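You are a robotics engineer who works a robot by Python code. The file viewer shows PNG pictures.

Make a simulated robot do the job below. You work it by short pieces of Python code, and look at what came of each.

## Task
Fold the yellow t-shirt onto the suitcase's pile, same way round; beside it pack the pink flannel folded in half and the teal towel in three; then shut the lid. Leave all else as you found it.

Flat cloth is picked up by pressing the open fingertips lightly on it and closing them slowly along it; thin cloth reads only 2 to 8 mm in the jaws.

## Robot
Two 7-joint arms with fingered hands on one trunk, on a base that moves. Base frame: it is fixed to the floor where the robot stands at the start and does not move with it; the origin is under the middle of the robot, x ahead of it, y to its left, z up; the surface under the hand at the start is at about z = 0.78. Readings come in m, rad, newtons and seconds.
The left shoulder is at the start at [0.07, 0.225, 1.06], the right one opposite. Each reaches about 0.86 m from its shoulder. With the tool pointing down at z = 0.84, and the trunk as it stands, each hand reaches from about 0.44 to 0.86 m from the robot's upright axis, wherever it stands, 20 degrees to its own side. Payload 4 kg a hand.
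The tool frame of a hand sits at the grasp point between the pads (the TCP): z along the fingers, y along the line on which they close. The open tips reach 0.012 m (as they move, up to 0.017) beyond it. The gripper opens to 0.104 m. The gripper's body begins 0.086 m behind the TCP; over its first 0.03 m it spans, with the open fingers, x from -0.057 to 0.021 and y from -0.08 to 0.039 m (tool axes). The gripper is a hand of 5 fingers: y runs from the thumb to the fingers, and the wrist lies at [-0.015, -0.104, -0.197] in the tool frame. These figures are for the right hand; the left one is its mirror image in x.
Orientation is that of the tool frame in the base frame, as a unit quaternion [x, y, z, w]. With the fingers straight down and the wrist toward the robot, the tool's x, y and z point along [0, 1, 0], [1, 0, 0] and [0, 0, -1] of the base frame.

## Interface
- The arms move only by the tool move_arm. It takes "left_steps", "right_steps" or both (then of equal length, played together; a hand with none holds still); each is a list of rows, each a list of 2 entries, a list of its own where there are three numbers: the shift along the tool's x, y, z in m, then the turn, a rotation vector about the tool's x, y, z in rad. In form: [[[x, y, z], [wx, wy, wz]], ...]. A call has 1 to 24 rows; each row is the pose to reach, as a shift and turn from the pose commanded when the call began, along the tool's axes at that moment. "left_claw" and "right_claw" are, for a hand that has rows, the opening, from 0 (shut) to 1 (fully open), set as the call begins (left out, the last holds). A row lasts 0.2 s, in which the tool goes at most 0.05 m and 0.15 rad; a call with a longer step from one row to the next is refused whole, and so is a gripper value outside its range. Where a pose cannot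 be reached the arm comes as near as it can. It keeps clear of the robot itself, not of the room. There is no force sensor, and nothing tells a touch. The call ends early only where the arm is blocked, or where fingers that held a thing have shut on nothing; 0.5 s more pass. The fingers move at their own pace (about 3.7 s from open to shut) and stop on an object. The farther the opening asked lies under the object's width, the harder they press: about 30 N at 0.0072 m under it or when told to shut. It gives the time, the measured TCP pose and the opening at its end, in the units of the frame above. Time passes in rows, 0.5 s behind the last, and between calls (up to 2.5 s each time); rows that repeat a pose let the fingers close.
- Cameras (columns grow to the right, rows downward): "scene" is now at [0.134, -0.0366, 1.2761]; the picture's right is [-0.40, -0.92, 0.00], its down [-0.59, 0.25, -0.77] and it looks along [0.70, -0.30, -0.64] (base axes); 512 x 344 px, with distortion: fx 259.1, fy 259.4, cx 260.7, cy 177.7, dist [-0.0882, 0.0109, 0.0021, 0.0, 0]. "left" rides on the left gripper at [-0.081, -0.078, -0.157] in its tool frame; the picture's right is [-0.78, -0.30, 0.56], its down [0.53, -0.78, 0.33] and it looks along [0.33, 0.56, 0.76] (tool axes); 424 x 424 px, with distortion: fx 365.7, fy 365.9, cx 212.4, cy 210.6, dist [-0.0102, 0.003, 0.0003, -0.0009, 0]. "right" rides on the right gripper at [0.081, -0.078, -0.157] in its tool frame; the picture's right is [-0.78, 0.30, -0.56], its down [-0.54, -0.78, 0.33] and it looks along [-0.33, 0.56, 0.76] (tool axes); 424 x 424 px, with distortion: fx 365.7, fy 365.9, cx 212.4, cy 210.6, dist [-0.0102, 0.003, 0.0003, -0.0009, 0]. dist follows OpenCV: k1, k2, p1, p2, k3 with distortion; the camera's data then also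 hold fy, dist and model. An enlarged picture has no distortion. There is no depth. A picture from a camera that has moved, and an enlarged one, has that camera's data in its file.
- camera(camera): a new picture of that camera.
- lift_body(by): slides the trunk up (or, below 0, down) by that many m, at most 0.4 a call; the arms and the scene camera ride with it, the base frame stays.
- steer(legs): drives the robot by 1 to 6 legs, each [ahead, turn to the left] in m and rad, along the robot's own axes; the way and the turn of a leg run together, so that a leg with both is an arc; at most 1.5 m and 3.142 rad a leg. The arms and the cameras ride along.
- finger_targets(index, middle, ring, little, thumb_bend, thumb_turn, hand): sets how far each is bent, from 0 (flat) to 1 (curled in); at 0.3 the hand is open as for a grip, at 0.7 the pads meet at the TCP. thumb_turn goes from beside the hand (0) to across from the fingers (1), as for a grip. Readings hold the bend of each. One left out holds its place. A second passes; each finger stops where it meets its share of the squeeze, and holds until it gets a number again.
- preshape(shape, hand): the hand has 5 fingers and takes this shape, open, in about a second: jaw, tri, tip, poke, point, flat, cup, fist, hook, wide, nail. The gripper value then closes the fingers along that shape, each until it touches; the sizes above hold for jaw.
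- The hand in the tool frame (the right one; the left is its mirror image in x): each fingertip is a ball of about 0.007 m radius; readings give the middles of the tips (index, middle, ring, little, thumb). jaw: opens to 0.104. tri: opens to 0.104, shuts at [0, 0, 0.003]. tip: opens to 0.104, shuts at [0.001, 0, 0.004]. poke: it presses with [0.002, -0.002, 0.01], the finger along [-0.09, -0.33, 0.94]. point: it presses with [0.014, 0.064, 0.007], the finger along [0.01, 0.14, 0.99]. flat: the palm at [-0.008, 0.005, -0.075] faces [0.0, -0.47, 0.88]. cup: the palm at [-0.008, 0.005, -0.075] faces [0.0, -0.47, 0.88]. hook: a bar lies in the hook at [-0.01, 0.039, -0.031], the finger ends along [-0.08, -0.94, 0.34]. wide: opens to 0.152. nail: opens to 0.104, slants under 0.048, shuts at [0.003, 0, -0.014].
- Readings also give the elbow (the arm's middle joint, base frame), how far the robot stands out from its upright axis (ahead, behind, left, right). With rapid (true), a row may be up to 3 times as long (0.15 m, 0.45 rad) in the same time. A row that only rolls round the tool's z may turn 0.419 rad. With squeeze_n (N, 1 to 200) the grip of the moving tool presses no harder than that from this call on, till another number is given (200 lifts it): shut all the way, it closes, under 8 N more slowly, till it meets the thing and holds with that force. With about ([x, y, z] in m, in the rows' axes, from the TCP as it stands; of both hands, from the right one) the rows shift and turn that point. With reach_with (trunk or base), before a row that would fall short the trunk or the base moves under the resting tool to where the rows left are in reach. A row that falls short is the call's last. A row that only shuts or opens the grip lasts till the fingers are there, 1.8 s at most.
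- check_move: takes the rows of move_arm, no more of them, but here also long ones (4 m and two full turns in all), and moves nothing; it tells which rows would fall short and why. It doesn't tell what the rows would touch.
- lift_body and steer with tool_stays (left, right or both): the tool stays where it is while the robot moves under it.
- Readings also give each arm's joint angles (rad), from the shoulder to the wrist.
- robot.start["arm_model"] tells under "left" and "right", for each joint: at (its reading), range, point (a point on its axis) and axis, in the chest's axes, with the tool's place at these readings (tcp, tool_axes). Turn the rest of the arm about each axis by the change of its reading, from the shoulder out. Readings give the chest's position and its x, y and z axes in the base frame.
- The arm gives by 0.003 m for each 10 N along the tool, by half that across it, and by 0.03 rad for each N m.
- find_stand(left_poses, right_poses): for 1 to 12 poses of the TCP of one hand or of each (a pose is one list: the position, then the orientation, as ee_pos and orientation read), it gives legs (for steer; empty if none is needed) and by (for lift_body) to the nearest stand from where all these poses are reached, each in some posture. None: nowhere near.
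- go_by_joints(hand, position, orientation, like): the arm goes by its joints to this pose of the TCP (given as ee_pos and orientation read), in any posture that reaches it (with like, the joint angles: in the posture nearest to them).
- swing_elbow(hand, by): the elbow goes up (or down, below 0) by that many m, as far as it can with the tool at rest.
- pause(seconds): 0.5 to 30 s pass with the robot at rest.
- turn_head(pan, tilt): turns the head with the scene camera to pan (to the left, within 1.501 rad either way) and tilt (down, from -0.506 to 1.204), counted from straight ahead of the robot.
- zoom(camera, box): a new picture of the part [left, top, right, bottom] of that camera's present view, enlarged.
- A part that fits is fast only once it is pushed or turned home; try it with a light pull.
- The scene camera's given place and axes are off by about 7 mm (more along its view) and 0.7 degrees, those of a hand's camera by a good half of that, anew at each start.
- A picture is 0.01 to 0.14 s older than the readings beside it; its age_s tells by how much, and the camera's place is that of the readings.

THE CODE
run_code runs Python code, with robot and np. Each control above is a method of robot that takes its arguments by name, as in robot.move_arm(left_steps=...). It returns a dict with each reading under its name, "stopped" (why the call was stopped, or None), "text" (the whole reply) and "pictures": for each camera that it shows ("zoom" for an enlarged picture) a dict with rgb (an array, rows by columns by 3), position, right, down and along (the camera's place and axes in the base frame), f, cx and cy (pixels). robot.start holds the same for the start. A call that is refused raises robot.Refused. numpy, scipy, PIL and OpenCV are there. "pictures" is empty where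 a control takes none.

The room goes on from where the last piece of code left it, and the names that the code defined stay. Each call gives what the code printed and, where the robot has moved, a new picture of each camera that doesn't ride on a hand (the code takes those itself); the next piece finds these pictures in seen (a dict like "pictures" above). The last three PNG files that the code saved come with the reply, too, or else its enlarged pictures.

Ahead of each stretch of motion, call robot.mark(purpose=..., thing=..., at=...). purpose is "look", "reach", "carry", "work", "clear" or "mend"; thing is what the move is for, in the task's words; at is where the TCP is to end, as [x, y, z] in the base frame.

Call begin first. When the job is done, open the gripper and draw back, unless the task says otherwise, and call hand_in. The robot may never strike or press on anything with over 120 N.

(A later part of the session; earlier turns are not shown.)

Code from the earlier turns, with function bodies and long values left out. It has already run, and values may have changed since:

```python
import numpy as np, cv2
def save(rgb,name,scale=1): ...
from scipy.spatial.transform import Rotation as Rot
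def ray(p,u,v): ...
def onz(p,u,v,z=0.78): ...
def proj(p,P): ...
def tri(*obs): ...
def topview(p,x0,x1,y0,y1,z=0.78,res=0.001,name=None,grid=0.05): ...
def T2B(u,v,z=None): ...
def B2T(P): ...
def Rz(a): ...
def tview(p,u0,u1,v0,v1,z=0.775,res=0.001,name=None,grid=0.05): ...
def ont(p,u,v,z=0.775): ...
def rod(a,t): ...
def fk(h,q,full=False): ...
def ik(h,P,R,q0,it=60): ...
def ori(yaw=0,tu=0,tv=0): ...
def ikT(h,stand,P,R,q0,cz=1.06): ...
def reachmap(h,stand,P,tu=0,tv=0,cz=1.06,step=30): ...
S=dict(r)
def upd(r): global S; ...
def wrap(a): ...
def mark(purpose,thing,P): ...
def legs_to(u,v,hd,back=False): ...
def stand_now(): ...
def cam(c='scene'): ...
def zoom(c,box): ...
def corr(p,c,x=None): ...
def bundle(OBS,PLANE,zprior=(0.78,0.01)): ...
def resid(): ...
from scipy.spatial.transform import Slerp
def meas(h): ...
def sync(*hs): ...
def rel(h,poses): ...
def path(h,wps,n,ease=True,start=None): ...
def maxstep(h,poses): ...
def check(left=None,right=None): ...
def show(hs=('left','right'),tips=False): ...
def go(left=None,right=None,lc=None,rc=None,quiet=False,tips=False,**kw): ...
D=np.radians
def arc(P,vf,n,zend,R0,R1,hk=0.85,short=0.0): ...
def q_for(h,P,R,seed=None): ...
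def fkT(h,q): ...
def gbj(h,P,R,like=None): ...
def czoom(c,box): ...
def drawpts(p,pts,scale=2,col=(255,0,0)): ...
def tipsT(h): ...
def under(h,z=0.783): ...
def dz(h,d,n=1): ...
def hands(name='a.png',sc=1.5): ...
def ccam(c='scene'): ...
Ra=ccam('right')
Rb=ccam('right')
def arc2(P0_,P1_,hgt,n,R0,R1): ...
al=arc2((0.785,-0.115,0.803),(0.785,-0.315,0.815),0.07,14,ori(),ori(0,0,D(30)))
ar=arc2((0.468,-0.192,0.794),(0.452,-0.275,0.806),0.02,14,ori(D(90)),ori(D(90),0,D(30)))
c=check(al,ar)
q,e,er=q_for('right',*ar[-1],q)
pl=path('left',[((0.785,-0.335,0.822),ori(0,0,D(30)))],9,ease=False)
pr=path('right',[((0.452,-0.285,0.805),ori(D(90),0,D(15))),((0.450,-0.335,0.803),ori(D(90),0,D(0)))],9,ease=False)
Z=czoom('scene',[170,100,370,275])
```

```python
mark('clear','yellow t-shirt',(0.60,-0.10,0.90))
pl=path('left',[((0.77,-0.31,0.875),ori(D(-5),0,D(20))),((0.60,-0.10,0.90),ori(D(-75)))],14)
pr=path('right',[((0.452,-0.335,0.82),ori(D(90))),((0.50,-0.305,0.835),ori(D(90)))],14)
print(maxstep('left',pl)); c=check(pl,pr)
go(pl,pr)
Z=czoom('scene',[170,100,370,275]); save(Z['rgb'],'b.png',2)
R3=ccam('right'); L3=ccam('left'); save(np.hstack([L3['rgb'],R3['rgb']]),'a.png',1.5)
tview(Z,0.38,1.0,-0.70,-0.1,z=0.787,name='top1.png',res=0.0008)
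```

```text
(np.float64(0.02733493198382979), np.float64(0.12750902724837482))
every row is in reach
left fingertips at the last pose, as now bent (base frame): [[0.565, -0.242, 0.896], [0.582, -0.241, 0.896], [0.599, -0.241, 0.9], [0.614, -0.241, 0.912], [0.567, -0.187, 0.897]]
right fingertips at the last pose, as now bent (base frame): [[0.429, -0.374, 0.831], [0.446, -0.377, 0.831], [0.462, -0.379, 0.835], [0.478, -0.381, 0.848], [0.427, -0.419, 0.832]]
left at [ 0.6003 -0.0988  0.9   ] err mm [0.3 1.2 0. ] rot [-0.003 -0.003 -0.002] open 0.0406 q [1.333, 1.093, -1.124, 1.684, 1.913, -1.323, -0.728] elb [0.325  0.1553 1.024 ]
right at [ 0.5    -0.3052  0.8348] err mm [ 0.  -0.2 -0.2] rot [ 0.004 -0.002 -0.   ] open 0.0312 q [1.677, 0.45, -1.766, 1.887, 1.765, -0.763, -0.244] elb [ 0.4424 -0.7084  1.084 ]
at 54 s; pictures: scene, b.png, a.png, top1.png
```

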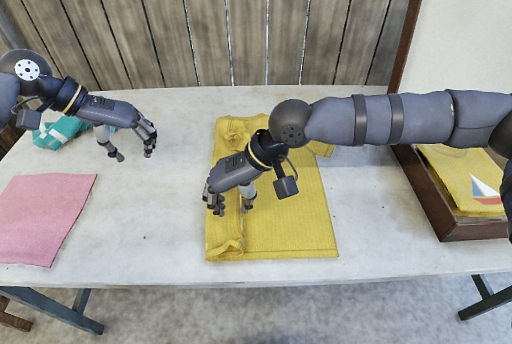

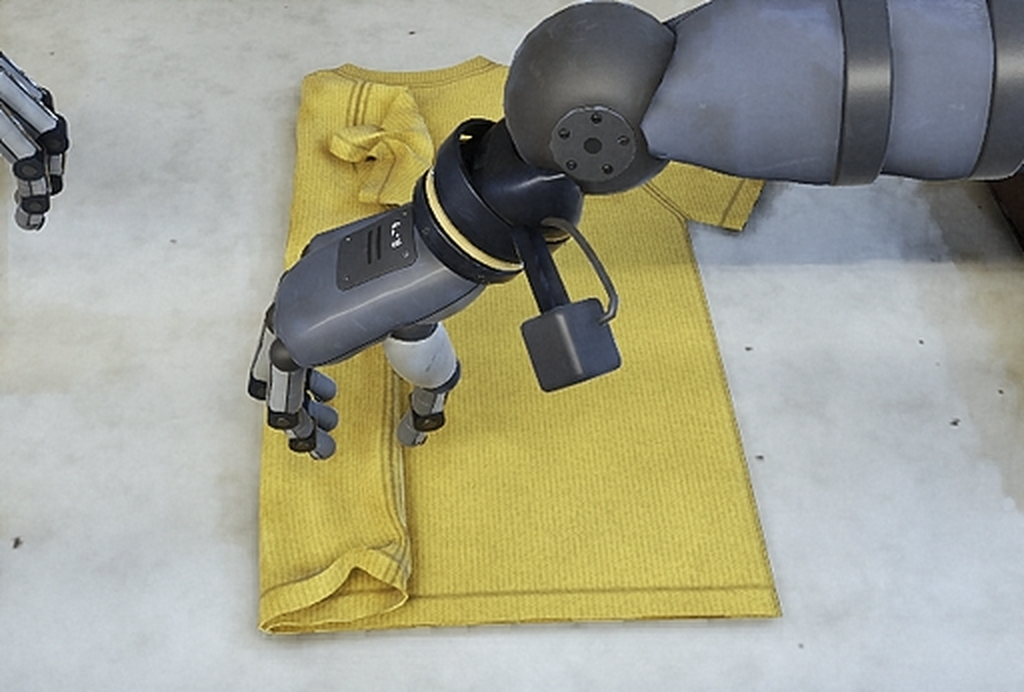

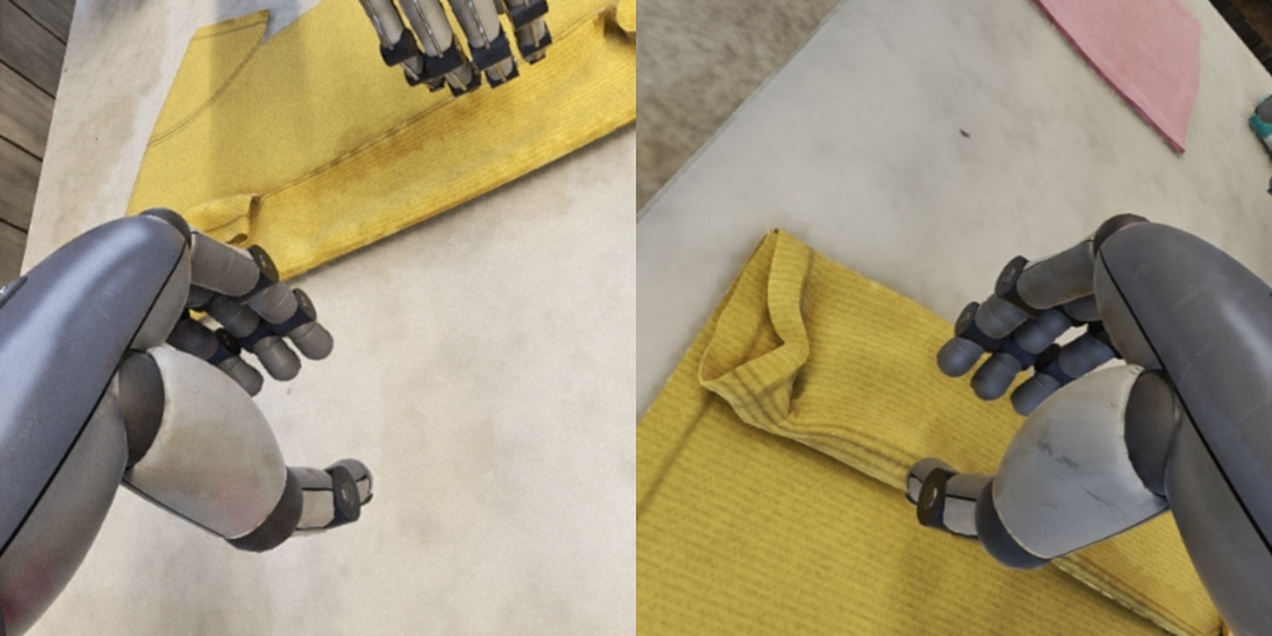

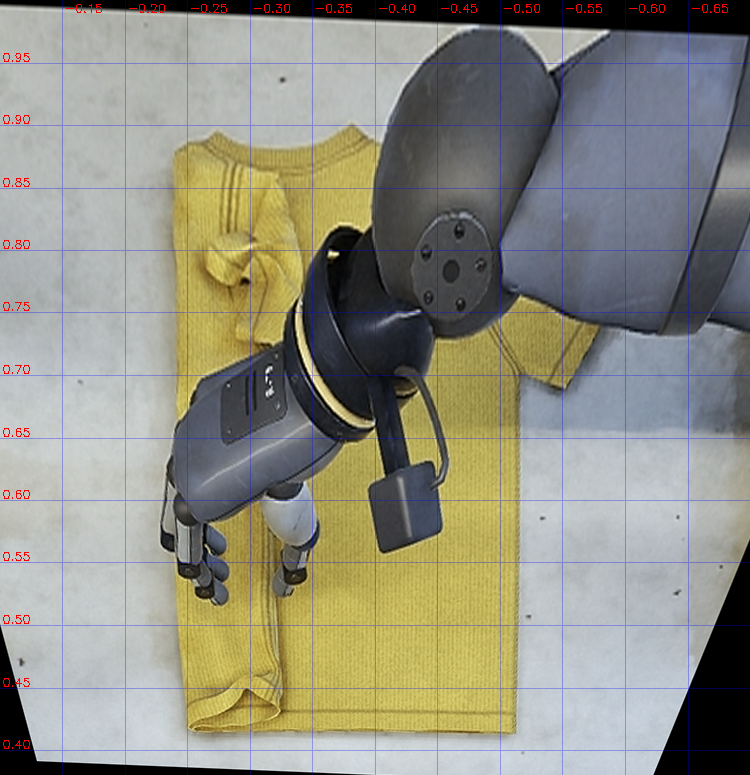

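```python
mark('work','yellow t-shirt',(0.415,-0.315,0.80))
go(right=path('right',[((0.485,-0.315,0.803),ori(D(90))),((0.465,-0.315,0.7995),ori(D(90))),((0.415,-0.315,0.7995),ori(D(90))),((0.405,-0.315,0.815),ori(D(90))),((0.43,-0.31,0.85),ori(D(90)))],12))
R3=ccam('right'); save(R3['rgb'],'a.png',1.5)
st=stand_now(); print(st)
for du in (0.03,0.045,0.06):
    s2=(st[0]+du,st[1],st[2])
    for P in [(0.785,-0.275,0.80),(0.785,-0.42,0.80),(0.79,-0.585,0.79),(0.79,-0.28,0.81),(0.875,-0.40,0.79)]:
        print(du,P,reachmap('right',s2,P,step=15)[50:110])
```

```text
right at [ 0.4304 -0.3099  0.85  ] err mm [ 0.4  0.1 -0. ] rot [ 0.004 -0.002 -0.   ] open 0.0312 q [1.763, 0.489, -1.792, 2.14, 1.616, -0.721, 0.045] elb [ 0.4334 -0.7194  1.107 ]
(0.07725483116275168, -0.34801817633855664, -0.025109552808074254)
0.03 (0.785, -0.275, 0.8)   -30  -15    0   15   30   45   60   75    .    .    .    .
0.03 (0.785, -0.42, 0.8)   -30  -15    0   15   30   45   60   75   90    .    .    .
0.03 (0.79, -0.585, 0.79)   -30  -15    0   15   30   45   60   75    .    .    .    .
0.03 (0.79, -0.28, 0.81)   -30  -15    0   15   30   45   60   75    .    .    .    .
0.03 (0.875, -0.4, 0.79)     .  -15    0   15   30    .    .    .    .    .    .    .
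0.045 (0.785, -0.275, 0.8)   -30  -15    0   15   30   45   60   75    .    .    .    .
0.045 (0.785, -0.42, 0.8)   -30  -15    0   15   30   45   60   75   90    .    .    .
0.045 (0.79, -0.585, 0.79)   -30  -15    0   15   30   45   60   75   90    .    .    .
0.045 (0.79, -0.28, 0.81)   -30  -15    0   15   30   45   60   75    .    .    .    .
0.045 (0.875, -0.4, 0.79)   -30  -15    0   15   30   45    .    .    .    .    .    .
0.06 (0.785, -0.275, 0.8)   -30  -15    0   15   30   45   60   75   90    .    .    .
0.06 (0.785, -0.42, 0.8)   -30  -15    0   15   30   45   60   75   90  105    .    .
0.06 (0.79, -0.585, 0.79)   -30  -15    0   15   30   45   60   75   90  105    .    .
0.06 (0.79, -0.28, 0.81)   -30  -15    0   15   30   45   60   75   90    .    .    .
0.06 (0.875, -0.4, 0.79)   -30  -15    0   15   30   45   60    .    .    .    .    .
at 56 s; pictures: scene, a.png
```

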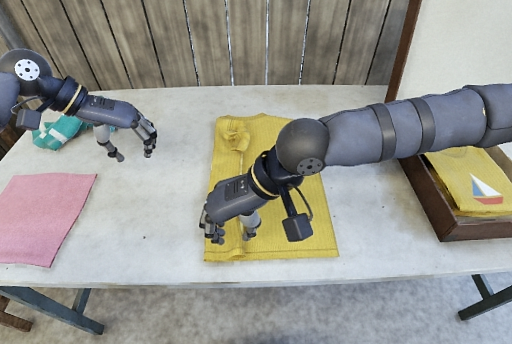

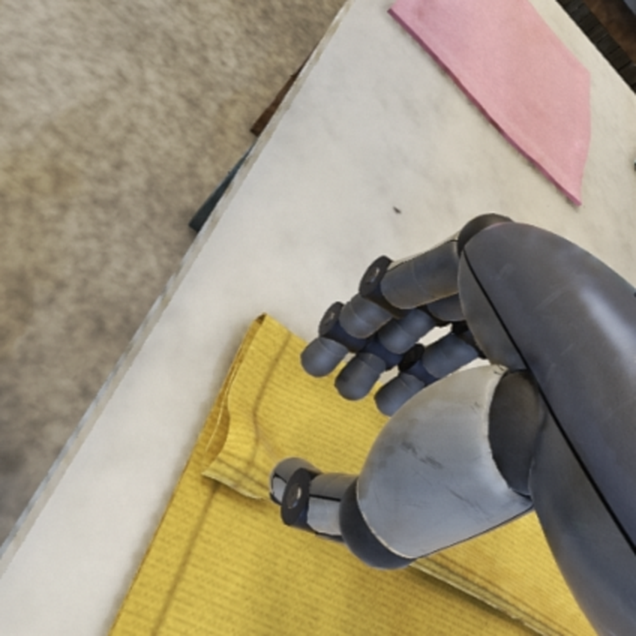

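```python
mark('reach','yellow t-shirt',(0.775,-0.305,0.83))
r=upd(robot.steer(legs=[[0.055,0.025]])); sync(); print(stand_now())
Rs_=ori(D(90),0,D(-4))
pr=path('right',[((0.70,-0.305,0.85),Rs_),((0.775,-0.305,0.832),Rs_)],9)
sw=[((0.775,-0.305,0.805),Rs_),((0.775,-0.47,0.805),Rs_)]
c=check(right=pr+[(np.array(a),b) for a,b in sw])
go(right=pr,rc=0.104,tips=True)
R3=ccam('right'); save(drawpts(R3,under('right',0.79),1.6),'a.png')
Z=czoom('scene',[170,100,370,275]); save(Z['rgb'],'b.png',2)
```

```text
(0.13587331212004244, -0.348511826274991, 0.00219329336593016)
every row is in reach
right fingertips at the last pose, as now bent (base frame): [[0.666, -0.589, 0.801], [0.682, -0.593, 0.801], [0.698, -0.594, 0.805], [0.714, -0.596, 0.818], [0.663, -0.634, 0.805]]
right at [ 0.7742 -0.3047  0.8339] err mm [-0.8  0.3  1.9] rot [0.003 0.006 0.001] open 0.0982 q [1.543, 0.061, -1.576, 0.731, 2.039, -1.204, -0.997] elb [ 0.5348 -0.5728  1.046 ]
   tips [[0.0063, 0.0583, 0.0034], [-0.0113, 0.0587, 0.0038], [-0.0283, 0.0589, 0.0003], [-0.0001, -0.0596, 0.0012]] z [0.8196 0.8191 0.8225 0.8416 0.8297]
at 60 s; pictures: scene, a.png, b.png
```

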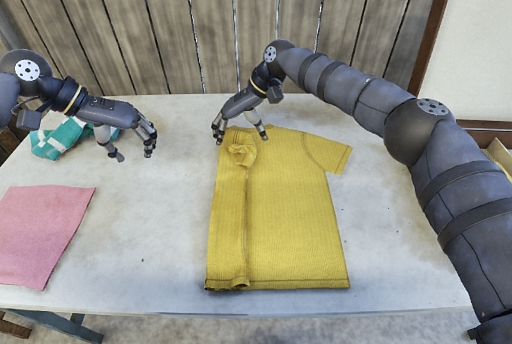

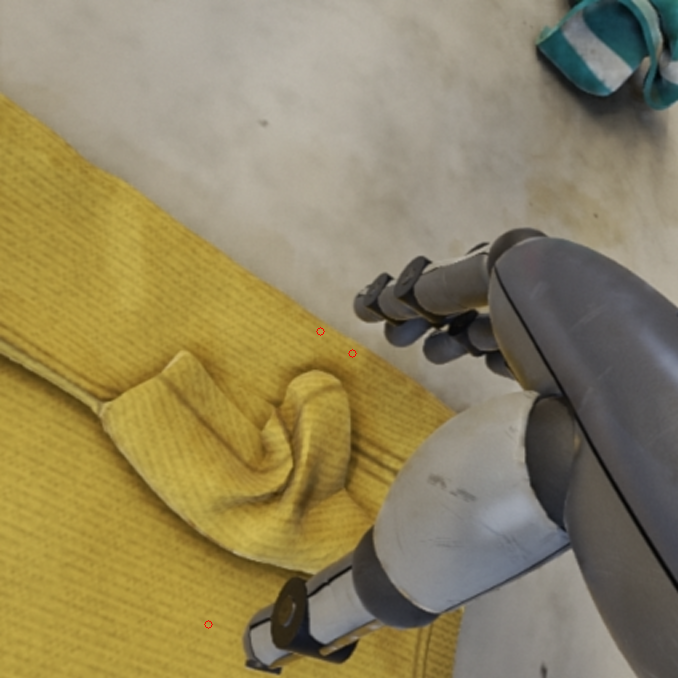

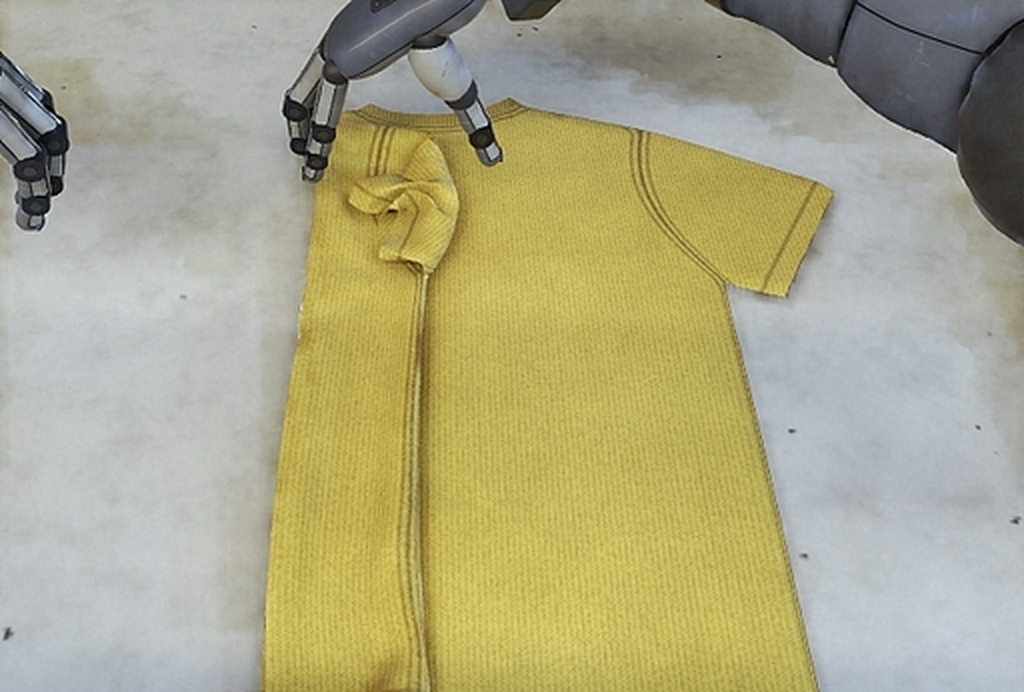

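```python
mark('work','yellow t-shirt',(0.772,-0.47,0.805))
go(right=path('right',[((0.772,-0.307,0.808),Rs_),((0.772,-0.322,0.8035),Rs_),((0.772,-0.42,0.8035),Rs_)],12),tips=True)
Ra=ccam('right')
Z=czoom('scene',[170,100,370,275]); save(Z['rgb'],'b.png',2); save(Ra['rgb'],'a.png',1.5)
```

```text
right at [ 0.7709 -0.4199  0.8048] err mm [-1.1  0.1  1.3] rot [ 0.004 -0.     0.002] open 0.0982 q [1.499, 0.356, -1.59, 0.955, 2.049, -1.192, -1.087] elb [ 0.5203 -0.6695  1.032 ]
   tips [[0.0063, 0.0583, 0.0034], [-0.0113, 0.0587, 0.0038], [-0.0283, 0.0589, 0.0003], [-0.0001, -0.0596, 0.0012]] z [0.7905 0.7901 0.7936 0.8128 0.8005]
at 63 s; pictures: scene, b.png, a.png
```

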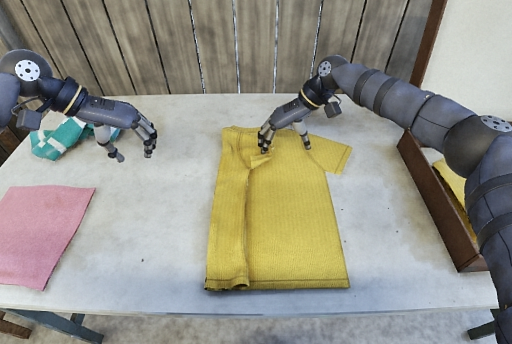

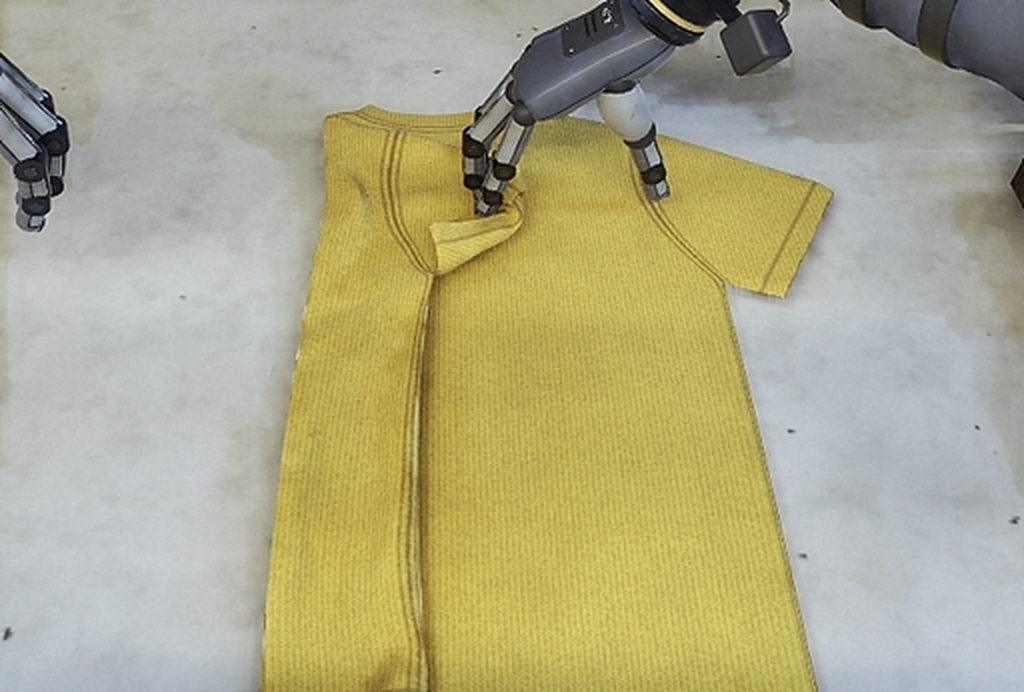

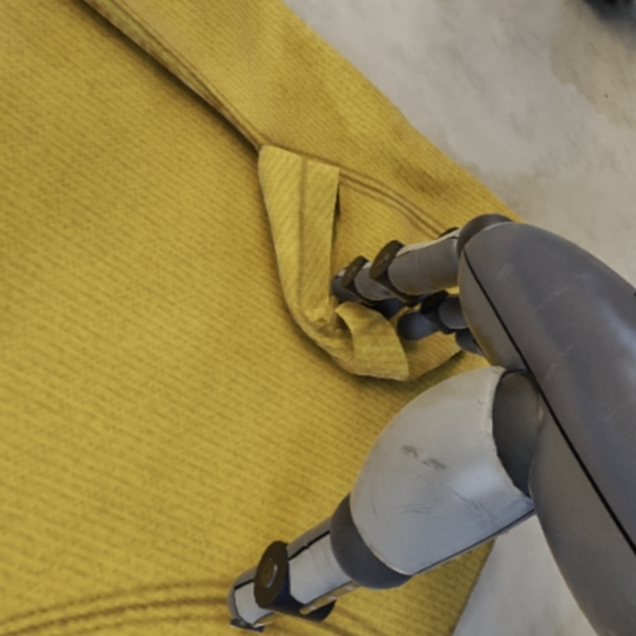

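```python
for n,a in dict(cRt=(833,191),cRl=(786,297),armR=(724,284),foldfar=(325,120),foldmid=(292,380),foldnear=(265,680)).items(): print(n,ont(Z,a[0]/2,a[1]/2,0.784))
Pn=ccam(); print('hemR',ont(Pn,350,288,0.783),'hemfold',ont(Pn,205,289,0.785))
mark('work','yellow t-shirt',(0.762,-0.485,0.803))
go(right=path('right',[((0.762,-0.485,0.803),Rs_)],5,ease=False),quiet=True)
mark('reach','yellow t-shirt',(0.775,-0.583,0.82))
pr=path('right',[((0.765,-0.51,0.825),ori(D(90))),((0.775,-0.583,0.82),ori(D(90)))],13)
pl=path('left',[((0.47,-0.38,0.87),ori(D(-88))),((0.445,-0.497,0.82),ori(D(-90)))],13)
print(maxstep('left',pl)); c=check(pl,pr)
go(pl,pr,lc=0.038,rc=0.038,tips=True)
L3=ccam('left');R3=ccam('right')
save(np.hstack([drawpts(L3,under('left'),1.5),drawpts(R3,under('right'),1.5)]),'a.png')
```

```text
cRt [ 0.7934 -0.6113  0.784 ]
cRl [ 0.6922 -0.5552  0.784 ]
armR [ 0.7042 -0.5169  0.784 ]
foldfar [ 0.8797 -0.2402  0.784 ]
foldmid [ 0.6293 -0.2413  0.784 ]
foldnear [ 0.4473 -0.2475  0.784 ]
hemR [ 0.415  -0.5133  0.783 ] hemfold [ 0.4176 -0.2469  0.785 ]
(np.float64(0.044072978528283666), np.float64(0.0328043308042355))
every row is in reach
left fingertips at the last pose, as now bent (base frame): [[0.328, -0.601, 0.817], [0.344, -0.604, 0.817], [0.361, -0.608, 0.821], [0.375, -0.612, 0.833], [0.344, -0.548, 0.818]]
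right fingertips at the last pose, as now bent (base frame): [[0.651, -0.664, 0.819], [0.668, -0.667, 0.818], [0.685, -0.67, 0.822], [0.699, -0.675, 0.841], [0.634, -0.781, 0.821]]
left at [ 0.4436 -0.498   0.8212] err mm [-1.4 -1.   1.2] rot [ 0.003 -0.006  0.004] open 0.0384 q [1.321, 0.15, -1.478, 2.03, 1.178, -1.112, 0.312] elb [ 0.5233 -0.0939  0.974 ]
   tips [[-0.0059, 0.0263, 0.0041], [0.0114, 0.026, 0.004], [0.0266, 0.0266, 0.0002], [0.001, -0.0264, 0.0035]] z [0.81   0.8102 0.8141 0.8257 0.8108]
right at [ 0.7737 -0.5835  0.8219] err mm [-1.3 -0.5  1.9] rot [0.002 0.    0.002] open 0.0382 q [1.487, 0.62, -1.513, 0.878, 2.147, -1.386, -1.386] elb [ 0.484  -0.7481  1.032 ]
   tips [[0.0057, 0.026, 0.0037], [-0.0109, 0.0264, 0.0044], [-0.0269, 0.0278, 0.0004], [-0.002, -0.0266, 0.0037]] z [0.8113 0.8106 0.8146 0.8267 0.8111]
at 67 s; pictures: scene, a.png
```

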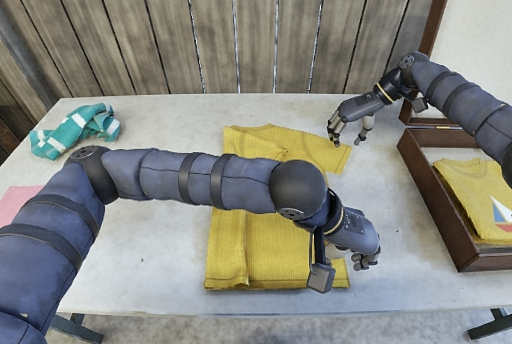

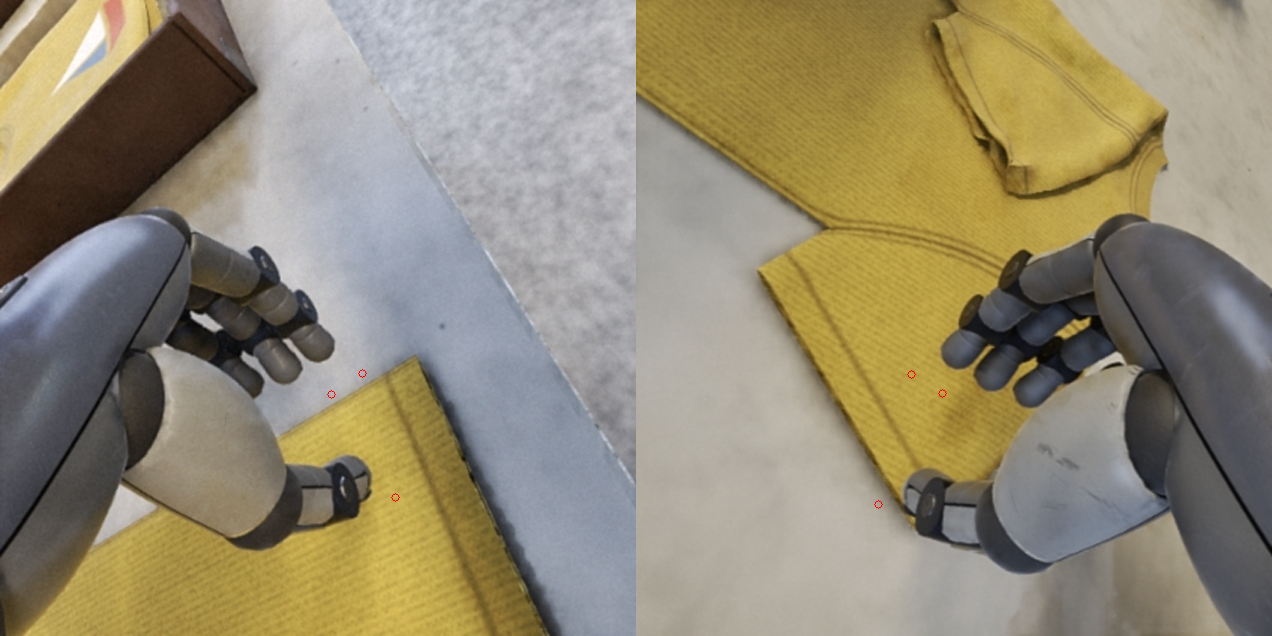

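```python
sync()
mark('reach','yellow t-shirt',(0.78,-0.583,0.791))
RL=ori(D(-90));RR=ori(D(90))
go(path('left',[((0.438,-0.497,0.81),RL),((0.438,-0.497,0.7905),RL)],4),path('right',[((0.78,-0.583,0.81),RR),((0.78,-0.583,0.7905),RR)],4))
mark('work','yellow t-shirt',(0.78,-0.567,0.791))
pl=path('left',[((0.438,-0.482,0.7905),RL)],7,ease=False); pr=path('right',[((0.78,-0.567,0.7905),RR)],7,ease=False)
go(pl+[pl[-1]],pr+[pr[-1]],lc=0,rc=0,tips=True)
L3,R3=hands()
```

```text
left at [ 0.4378 -0.4965  0.7926] err mm [-0.2  0.5  2.1] rot [ 0.004  0.002 -0.004] open 0.0388 q [1.267, 0.159, -1.527, 2.025, 1.121, -1.077, 0.3] elb [ 0.5176 -0.0909  0.957 ]
right at [ 0.78   -0.5823  0.7928] err mm [0.  0.7 2.3] rot [ 0.004 -0.004  0.002] open 0.0383 q [1.45, 0.579, -1.546, 0.799, 2.175, -1.354, -1.454] elb [ 0.4899 -0.7367  1.02  ]
left at [ 0.4379 -0.4816  0.7933] err mm [-0.1  0.4  2.8] rot [ 0.002  0.002 -0.004] open 0.0 q [1.265, 0.206, -1.524, 2.065, 1.126, -1.075, 0.291] elb [ 0.5155 -0.075   0.957 ]
   tips [[-0.0063, 0.0031, 0.0048], [0.0106, 0.0021, 0.0045], [0.0276, 0.0013, -0.0003], [0.0006, -0.0103, 0.0032]] z [0.7815 0.7818 0.7865 0.7988 0.7831]
right at [ 0.7799 -0.5662  0.7933] err mm [-0.1  0.8  2.8] rot [-0.001 -0.006 -0.   ] open 0.0 q [1.45, 0.567, -1.541, 0.834, 2.157, -1.33, -1.415] elb [ 0.4912 -0.7334  1.02  ]
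   tips [[0.006, 0.0028, 0.0035], [-0.0113, 0.0021, 0.0039], [-0.0277, -0.0003, 0.0016], [-0.0009, -0.0091, 0.0041]] z [0.7828 0.7825 0.7849 0.7993 0.7822]
at 71 s; pictures: scene, a.png
```

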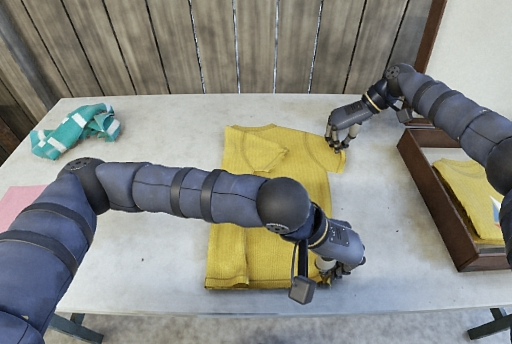

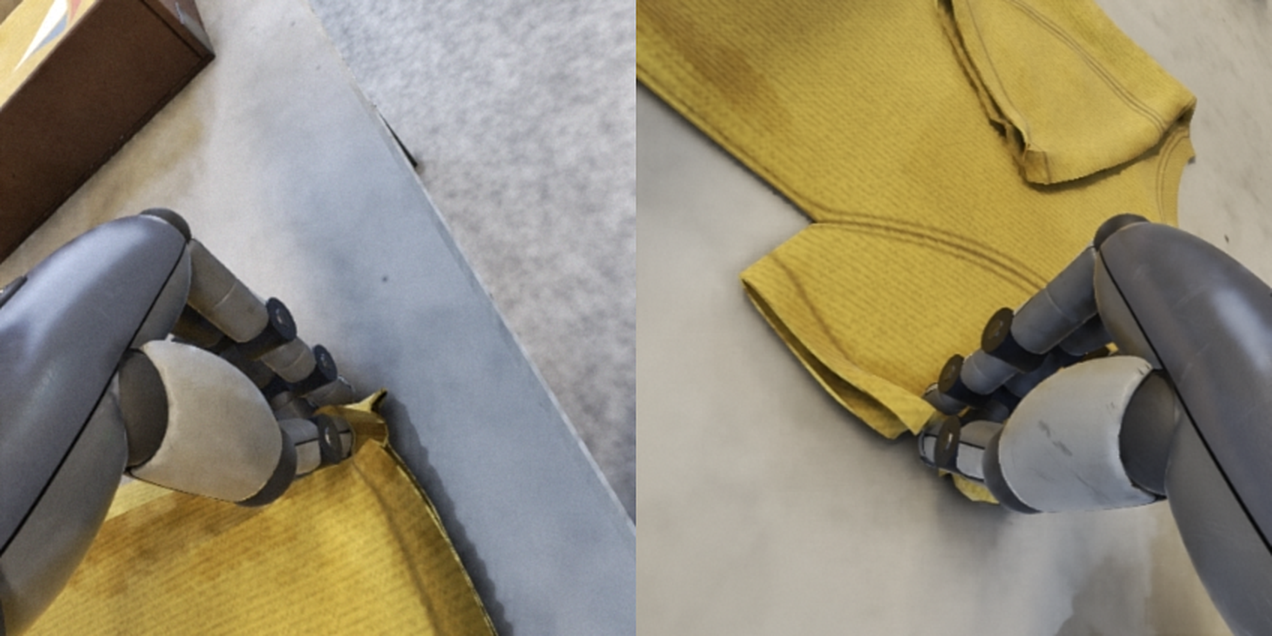

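```python
al=arc2((0.438,-0.482,0.794),(0.438,-0.402,0.806),0.02,14,RL,ori(D(-90),0,D(-25)))
ar=arc2((0.78,-0.567,0.794),(0.78,-0.335,0.815),0.075,14,RR,RR)
c=check(al,ar)
if 'every row is in reach' in c['text']:
    mark('work','yellow t-shirt',ar[-1][0])
    go(al,ar,tips=True)
    Z=czoom('scene',[170,110,370,300]); save(Z['rgb'],'b.png',2)
    L3,R3=hands()
    tview(Z,0.38,1.0,-0.70,-0.1,z=0.785,name='top1.png',res=0.0008)
```

```text
every row is in reach
left fingertips at the last pose, as now bent (base frame): [[0.344, -0.483, 0.803], [0.363, -0.485, 0.802], [0.38, -0.486, 0.805], [0.395, -0.485, 0.817], [0.355, -0.473, 0.798]]
right fingertips at the last pose, as now bent (base frame): [[0.695, -0.475, 0.81], [0.713, -0.481, 0.811], [0.728, -0.485, 0.814], [0.743, -0.486, 0.826], [0.7, -0.487, 0.81]]
left at [ 0.439  -0.4024  0.8052] err mm [ 1.  -0.4 -0.8] rot [-0.     0.007 -0.005] open 0.0 q [1.035, 0.74, -1.454, 2.314, 1.189, -0.567, -0.077] elb [0.4257 0.0845 0.924 ]
   tips [[-0.0068, 0.0023, 0.0036], [0.0105, 0.0014, 0.0056], [0.028, -0.0001, 0.0003], [0.0011, -0.0089, 0.0033]] z [0.796  0.7936 0.7977 0.81   0.7914]
right at [ 0.7804 -0.3344  0.8143] err mm [ 0.4  0.6 -0.7] rot [-0.004 -0.004 -0.   ] open 0.0 q [1.508, 0.155, -1.59, 0.78, 2.105, -1.154, -1.082] elb [ 0.5328 -0.6038  1.033 ]
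   tips [[0.0062, 0.0044, 0.0058], [-0.0129, 0.0012, 0.0026], [-0.028, 0.0002, -0.0003], [-0.0013, -0.0054, 0.0026]] z [0.8015 0.8048 0.8077 0.8202 0.8047]
at 76 s; pictures: scene, b.png, a.png, top1.png
```

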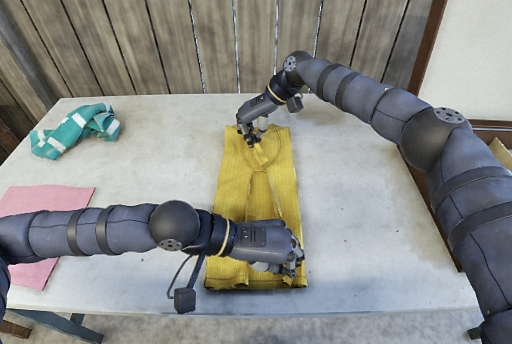

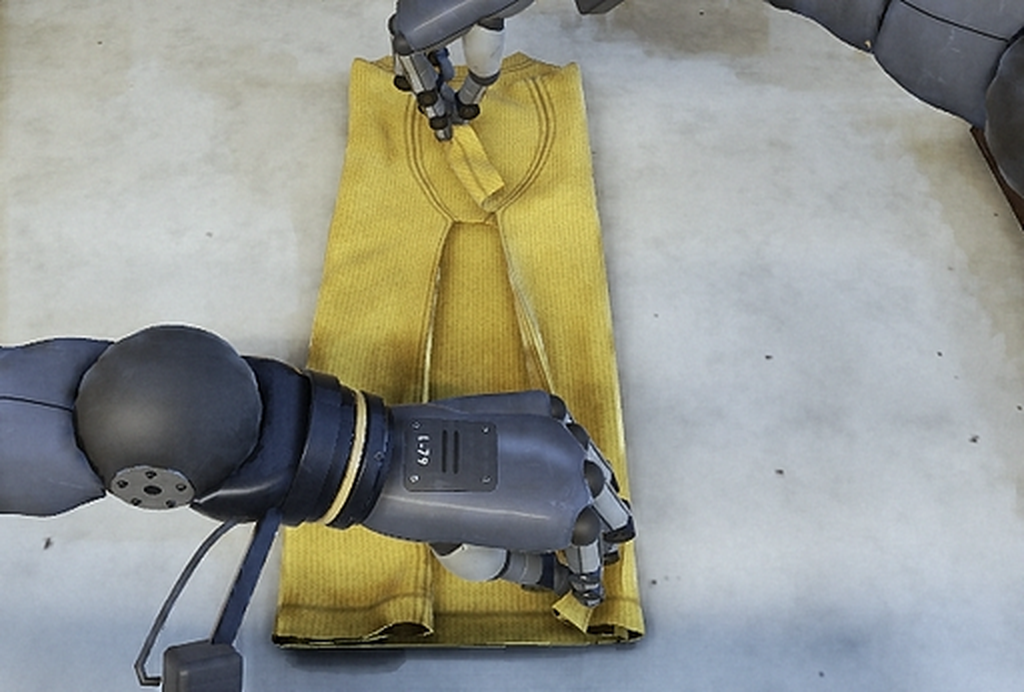

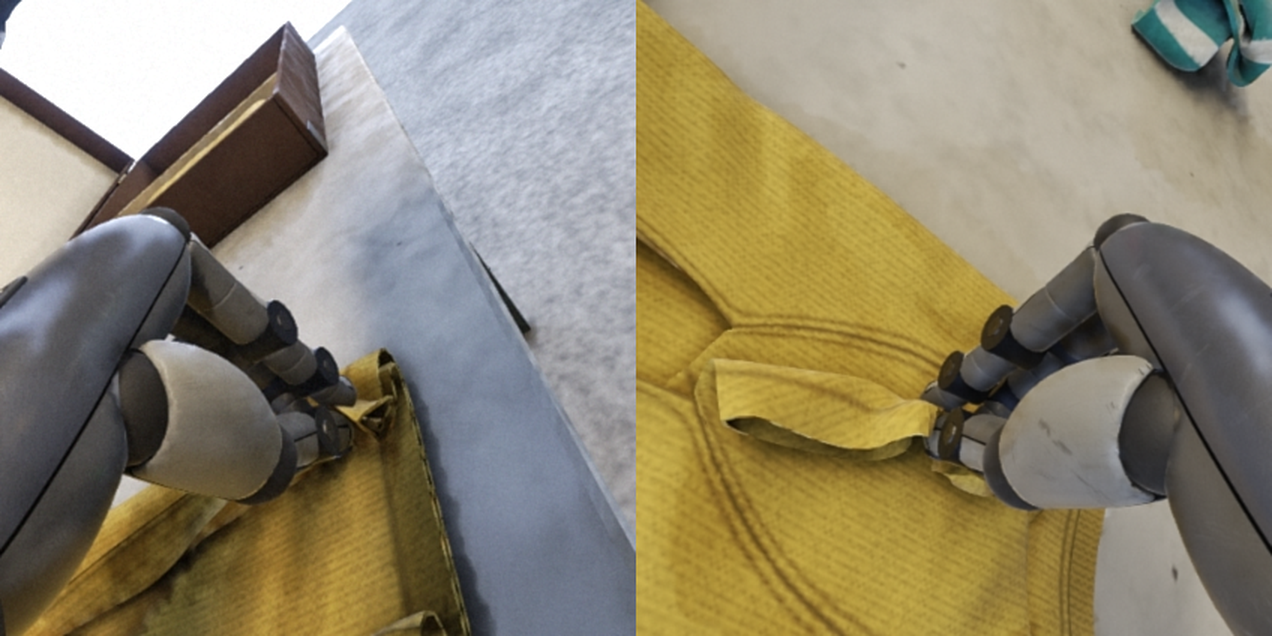

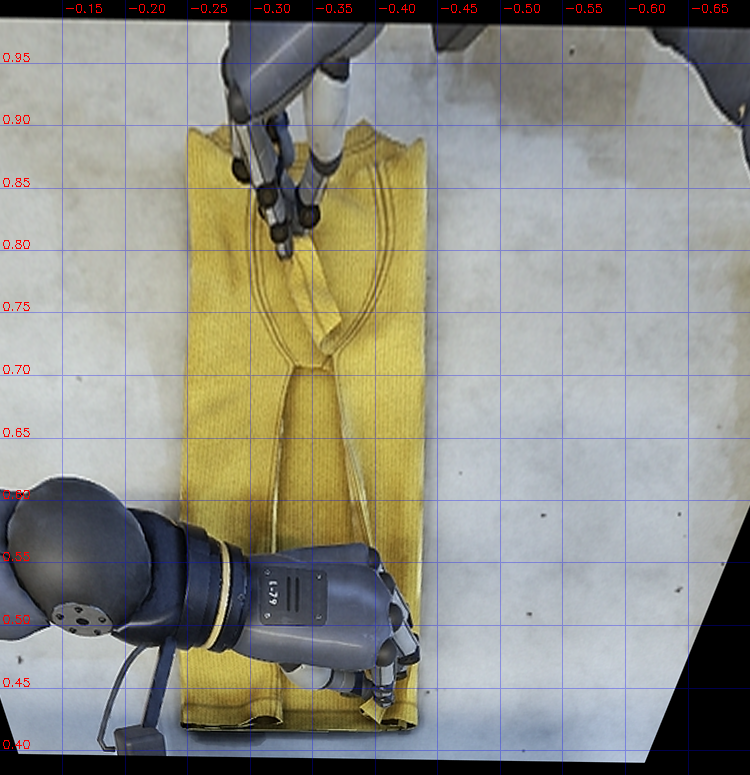

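```python
mark('clear','yellow t-shirt',(0.775,-0.26,0.806))
pl=path('left',[((0.438,-0.39,0.804),ori(D(-90),0,D(-12))),((0.436,-0.335,0.8015),RL)],10,ease=False)
pr=path('right',[((0.78,-0.328,0.807),RR),((0.772,-0.255,0.805),ori(D(78)))],10,ease=False)
pl+=path('left',[((0.436,-0.32,0.83),RL),((0.45,-0.22,0.89),ori(D(-80)))],6,start=pl[-1])
pr+=path('right',[((0.772,-0.25,0.83),ori(D(75))),((0.76,-0.34,0.90),ori(D(50)))],6,start=pr[-1])
c=check(pl,pr)
if 'every row is in reach' in c['text']:
    go(pl,pr,lc=0.03,rc=0.03)
    Z=czoom('scene',[170,110,370,300]); save(Z['rgb'],'b.png',2)
    L3,R3=hands()
    tview(Z,0.38,1.0,-0.70,-0.1,z=0.787,name='top1.png',res=0.0008)
```

```text
every row is in reach
left fingertips at the last pose, as now bent (base frame): [[0.393, -0.306, 0.885], [0.411, -0.305, 0.884], [0.428, -0.305, 0.889], [0.443, -0.307, 0.901], [0.401, -0.295, 0.886]]
right fingertips at the last pose, as now bent (base frame): [[0.679, -0.473, 0.894], [0.688, -0.49, 0.896], [0.697, -0.503, 0.899], [0.708, -0.513, 0.911], [0.676, -0.485, 0.896]]
left at [ 0.4512 -0.22    0.8889] err mm [ 1.2 -0.  -1.1] rot [-0.007  0.005 -0.003] open 0.0316 q [1.405, 1.185, -1.251, 2.477, 1.744, -1.073, -0.126] elb [0.3444 0.1754 1.037 ]
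right at [ 0.7598 -0.3397  0.8994] err mm [-0.2  0.3 -0.6] rot [ 0.002 -0.    -0.002] open 0.0306 q [1.852, 0.353, -1.881, 1.368, 1.805, -0.778, 0.115] elb [ 0.5101 -0.6695  1.136 ]
at 79 s; pictures: scene, b.png, a.png, top1.png
```

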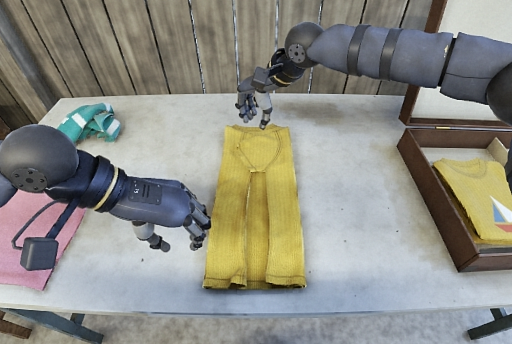

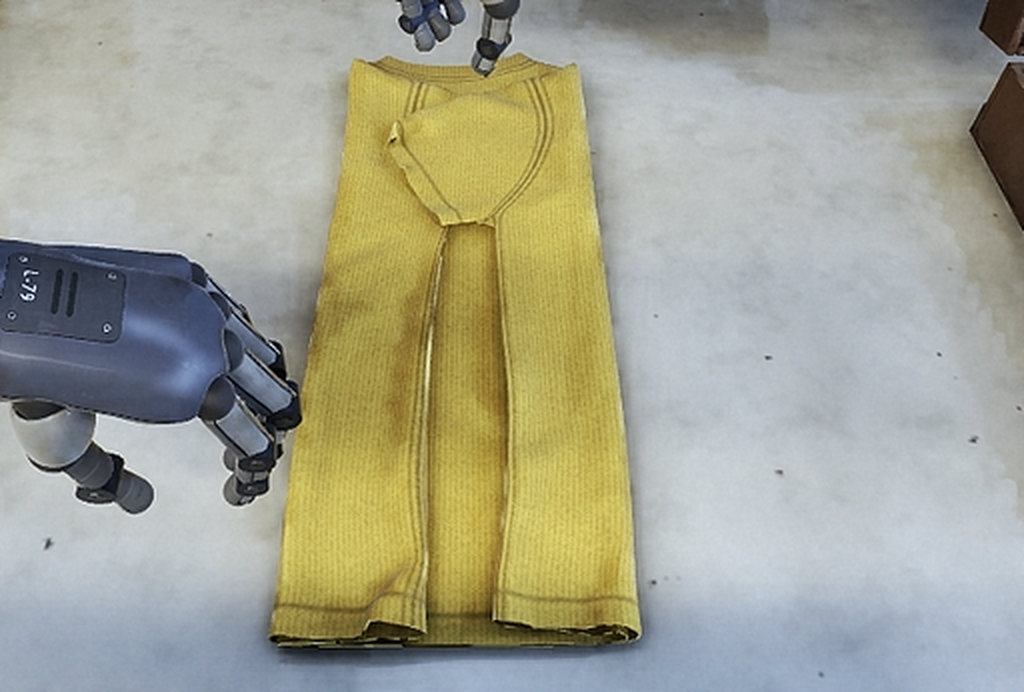

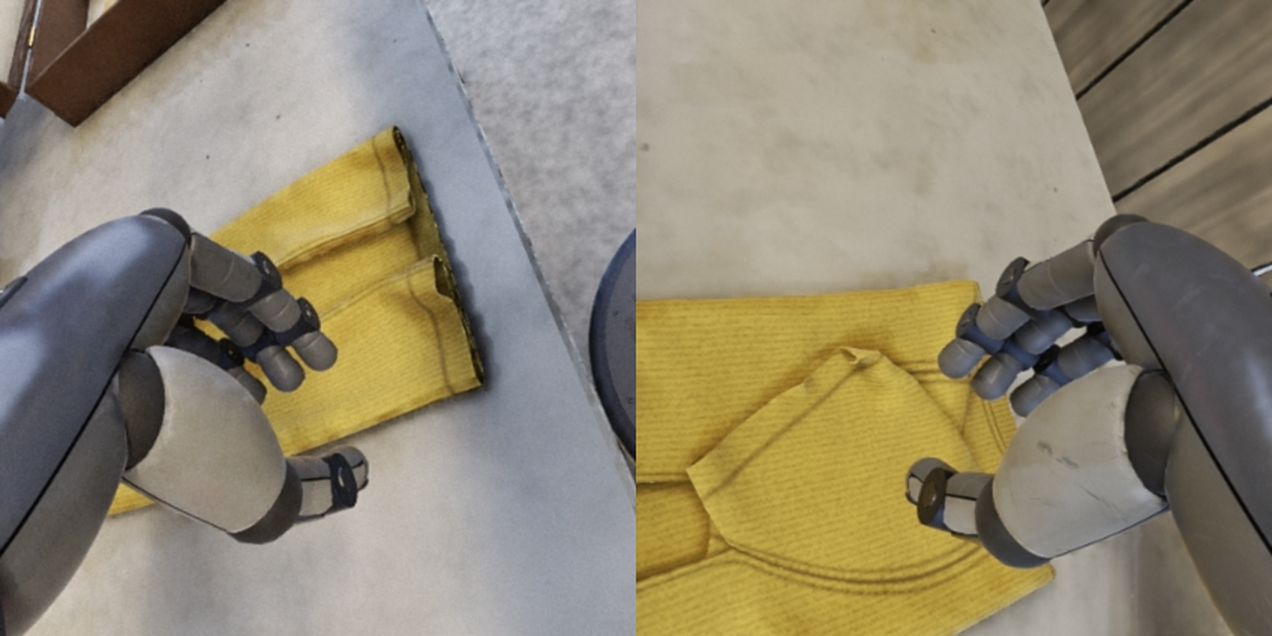

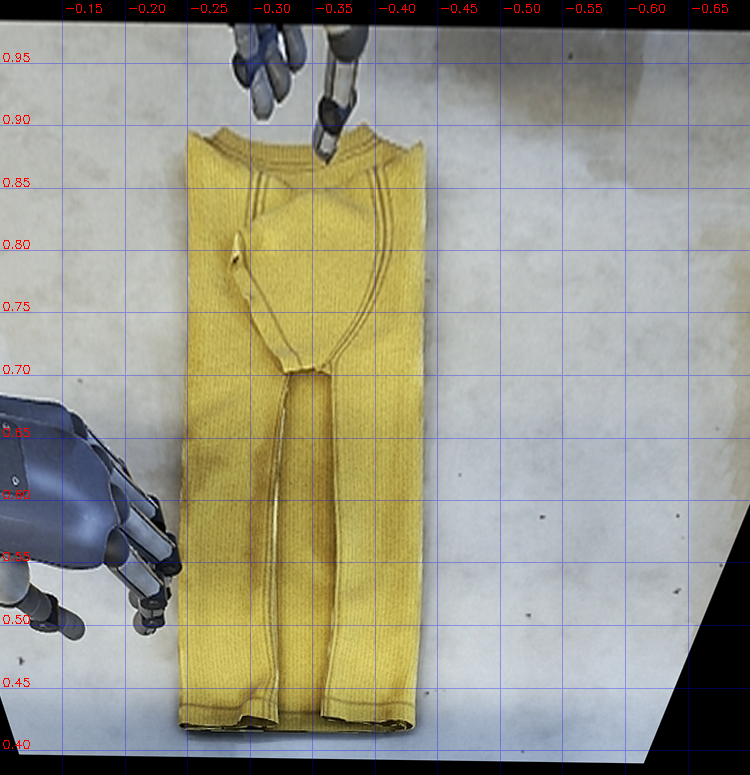

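```python
def pair(psi=15,lam=8,tu=0,yaw=0):
    """orientations (left,right) for two hands side by side; yaw turns the pair about the vertical"""
    return Rz(D(yaw))@ori(D(-psi),D(tu),D(-lam)), Rz(D(yaw))@ori(D(psi),D(tu),D(lam))
RL,RR=pair(15,8,-2)
pl=path('left',[((0.70,-0.245,0.88),ori(D(-40),0,D(-8))),((0.875,-0.268,0.82),RL)],13)
pr=path('right',[((0.80,-0.41,0.875),ori(D(30),0,D(8))),((0.868,-0.415,0.82),RR)],13)
print(maxstep('left',pl))
c=check(pl+[(np.array([0.875,-0.268,0.79]),RL)],pr+[(np.array([0.868,-0.415,0.79]),RR)])
if 'every row is in reach' in c['text']:
    mark('reach','yellow t-shirt',(0.875,-0.268,0.791))
    go(pl,pr,lc=0.045,rc=0.045,tips=True)
    L3=ccam('left');R3=ccam('right')
    save(np.hstack([drawpts(L3,under('left'),1.5),drawpts(R3,under('right'),1.5)]),'a.png')
```

```text
(np.float64(0.040490895178453265), np.float64(0.11690675958621113))
every row is in reach
left fingertips at the last pose, as now bent (base frame): [[0.824, -0.451, 0.784], [0.831, -0.436, 0.781], [0.839, -0.42, 0.783], [0.849, -0.407, 0.793], [0.786, -0.425, 0.784]]
right fingertips at the last pose, as now bent (base frame): [[0.793, -0.568, 0.787], [0.794, -0.584, 0.784], [0.796, -0.601, 0.786], [0.799, -0.618, 0.796], [0.748, -0.577, 0.787]]
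left at [ 0.8765 -0.2697  0.8175] err mm [ 1.5 -1.7 -2.5] rot [ 0.002  0.001 -0.002] open 0.0449 q [1.415, 0.309, -1.386, 0.93, 1.253, -0.939, 0.426] elb [ 0.52   -0.0415  1.008 ]
   tips [[-0.0061, 0.0302, 0.004], [0.0114, 0.0291, 0.0048], [0.0283, 0.0304, -0.0003], [0.0001, -0.0297, 0.0044]] z [0.8074 0.8042 0.8068 0.8166 0.8061]
right at [ 0.8681 -0.4143  0.8199] err mm [ 0.1  0.7 -0.1] rot [-0.002 -0.003 -0.004] open 0.0445 q [1.703, 0.279, -2.021, 0.993, 1.717, -0.658, 0.543] elb [ 0.5251 -0.6471  1.088 ]
   tips [[0.0064, 0.0295, 0.004], [-0.0112, 0.0307, 0.0044], [-0.027, 0.0303, 0.0002], [-0.0001, -0.0294, 0.0027]] z [0.81   0.8071 0.809  0.8196 0.8101]
at 82 s; pictures: scene, a.png
```

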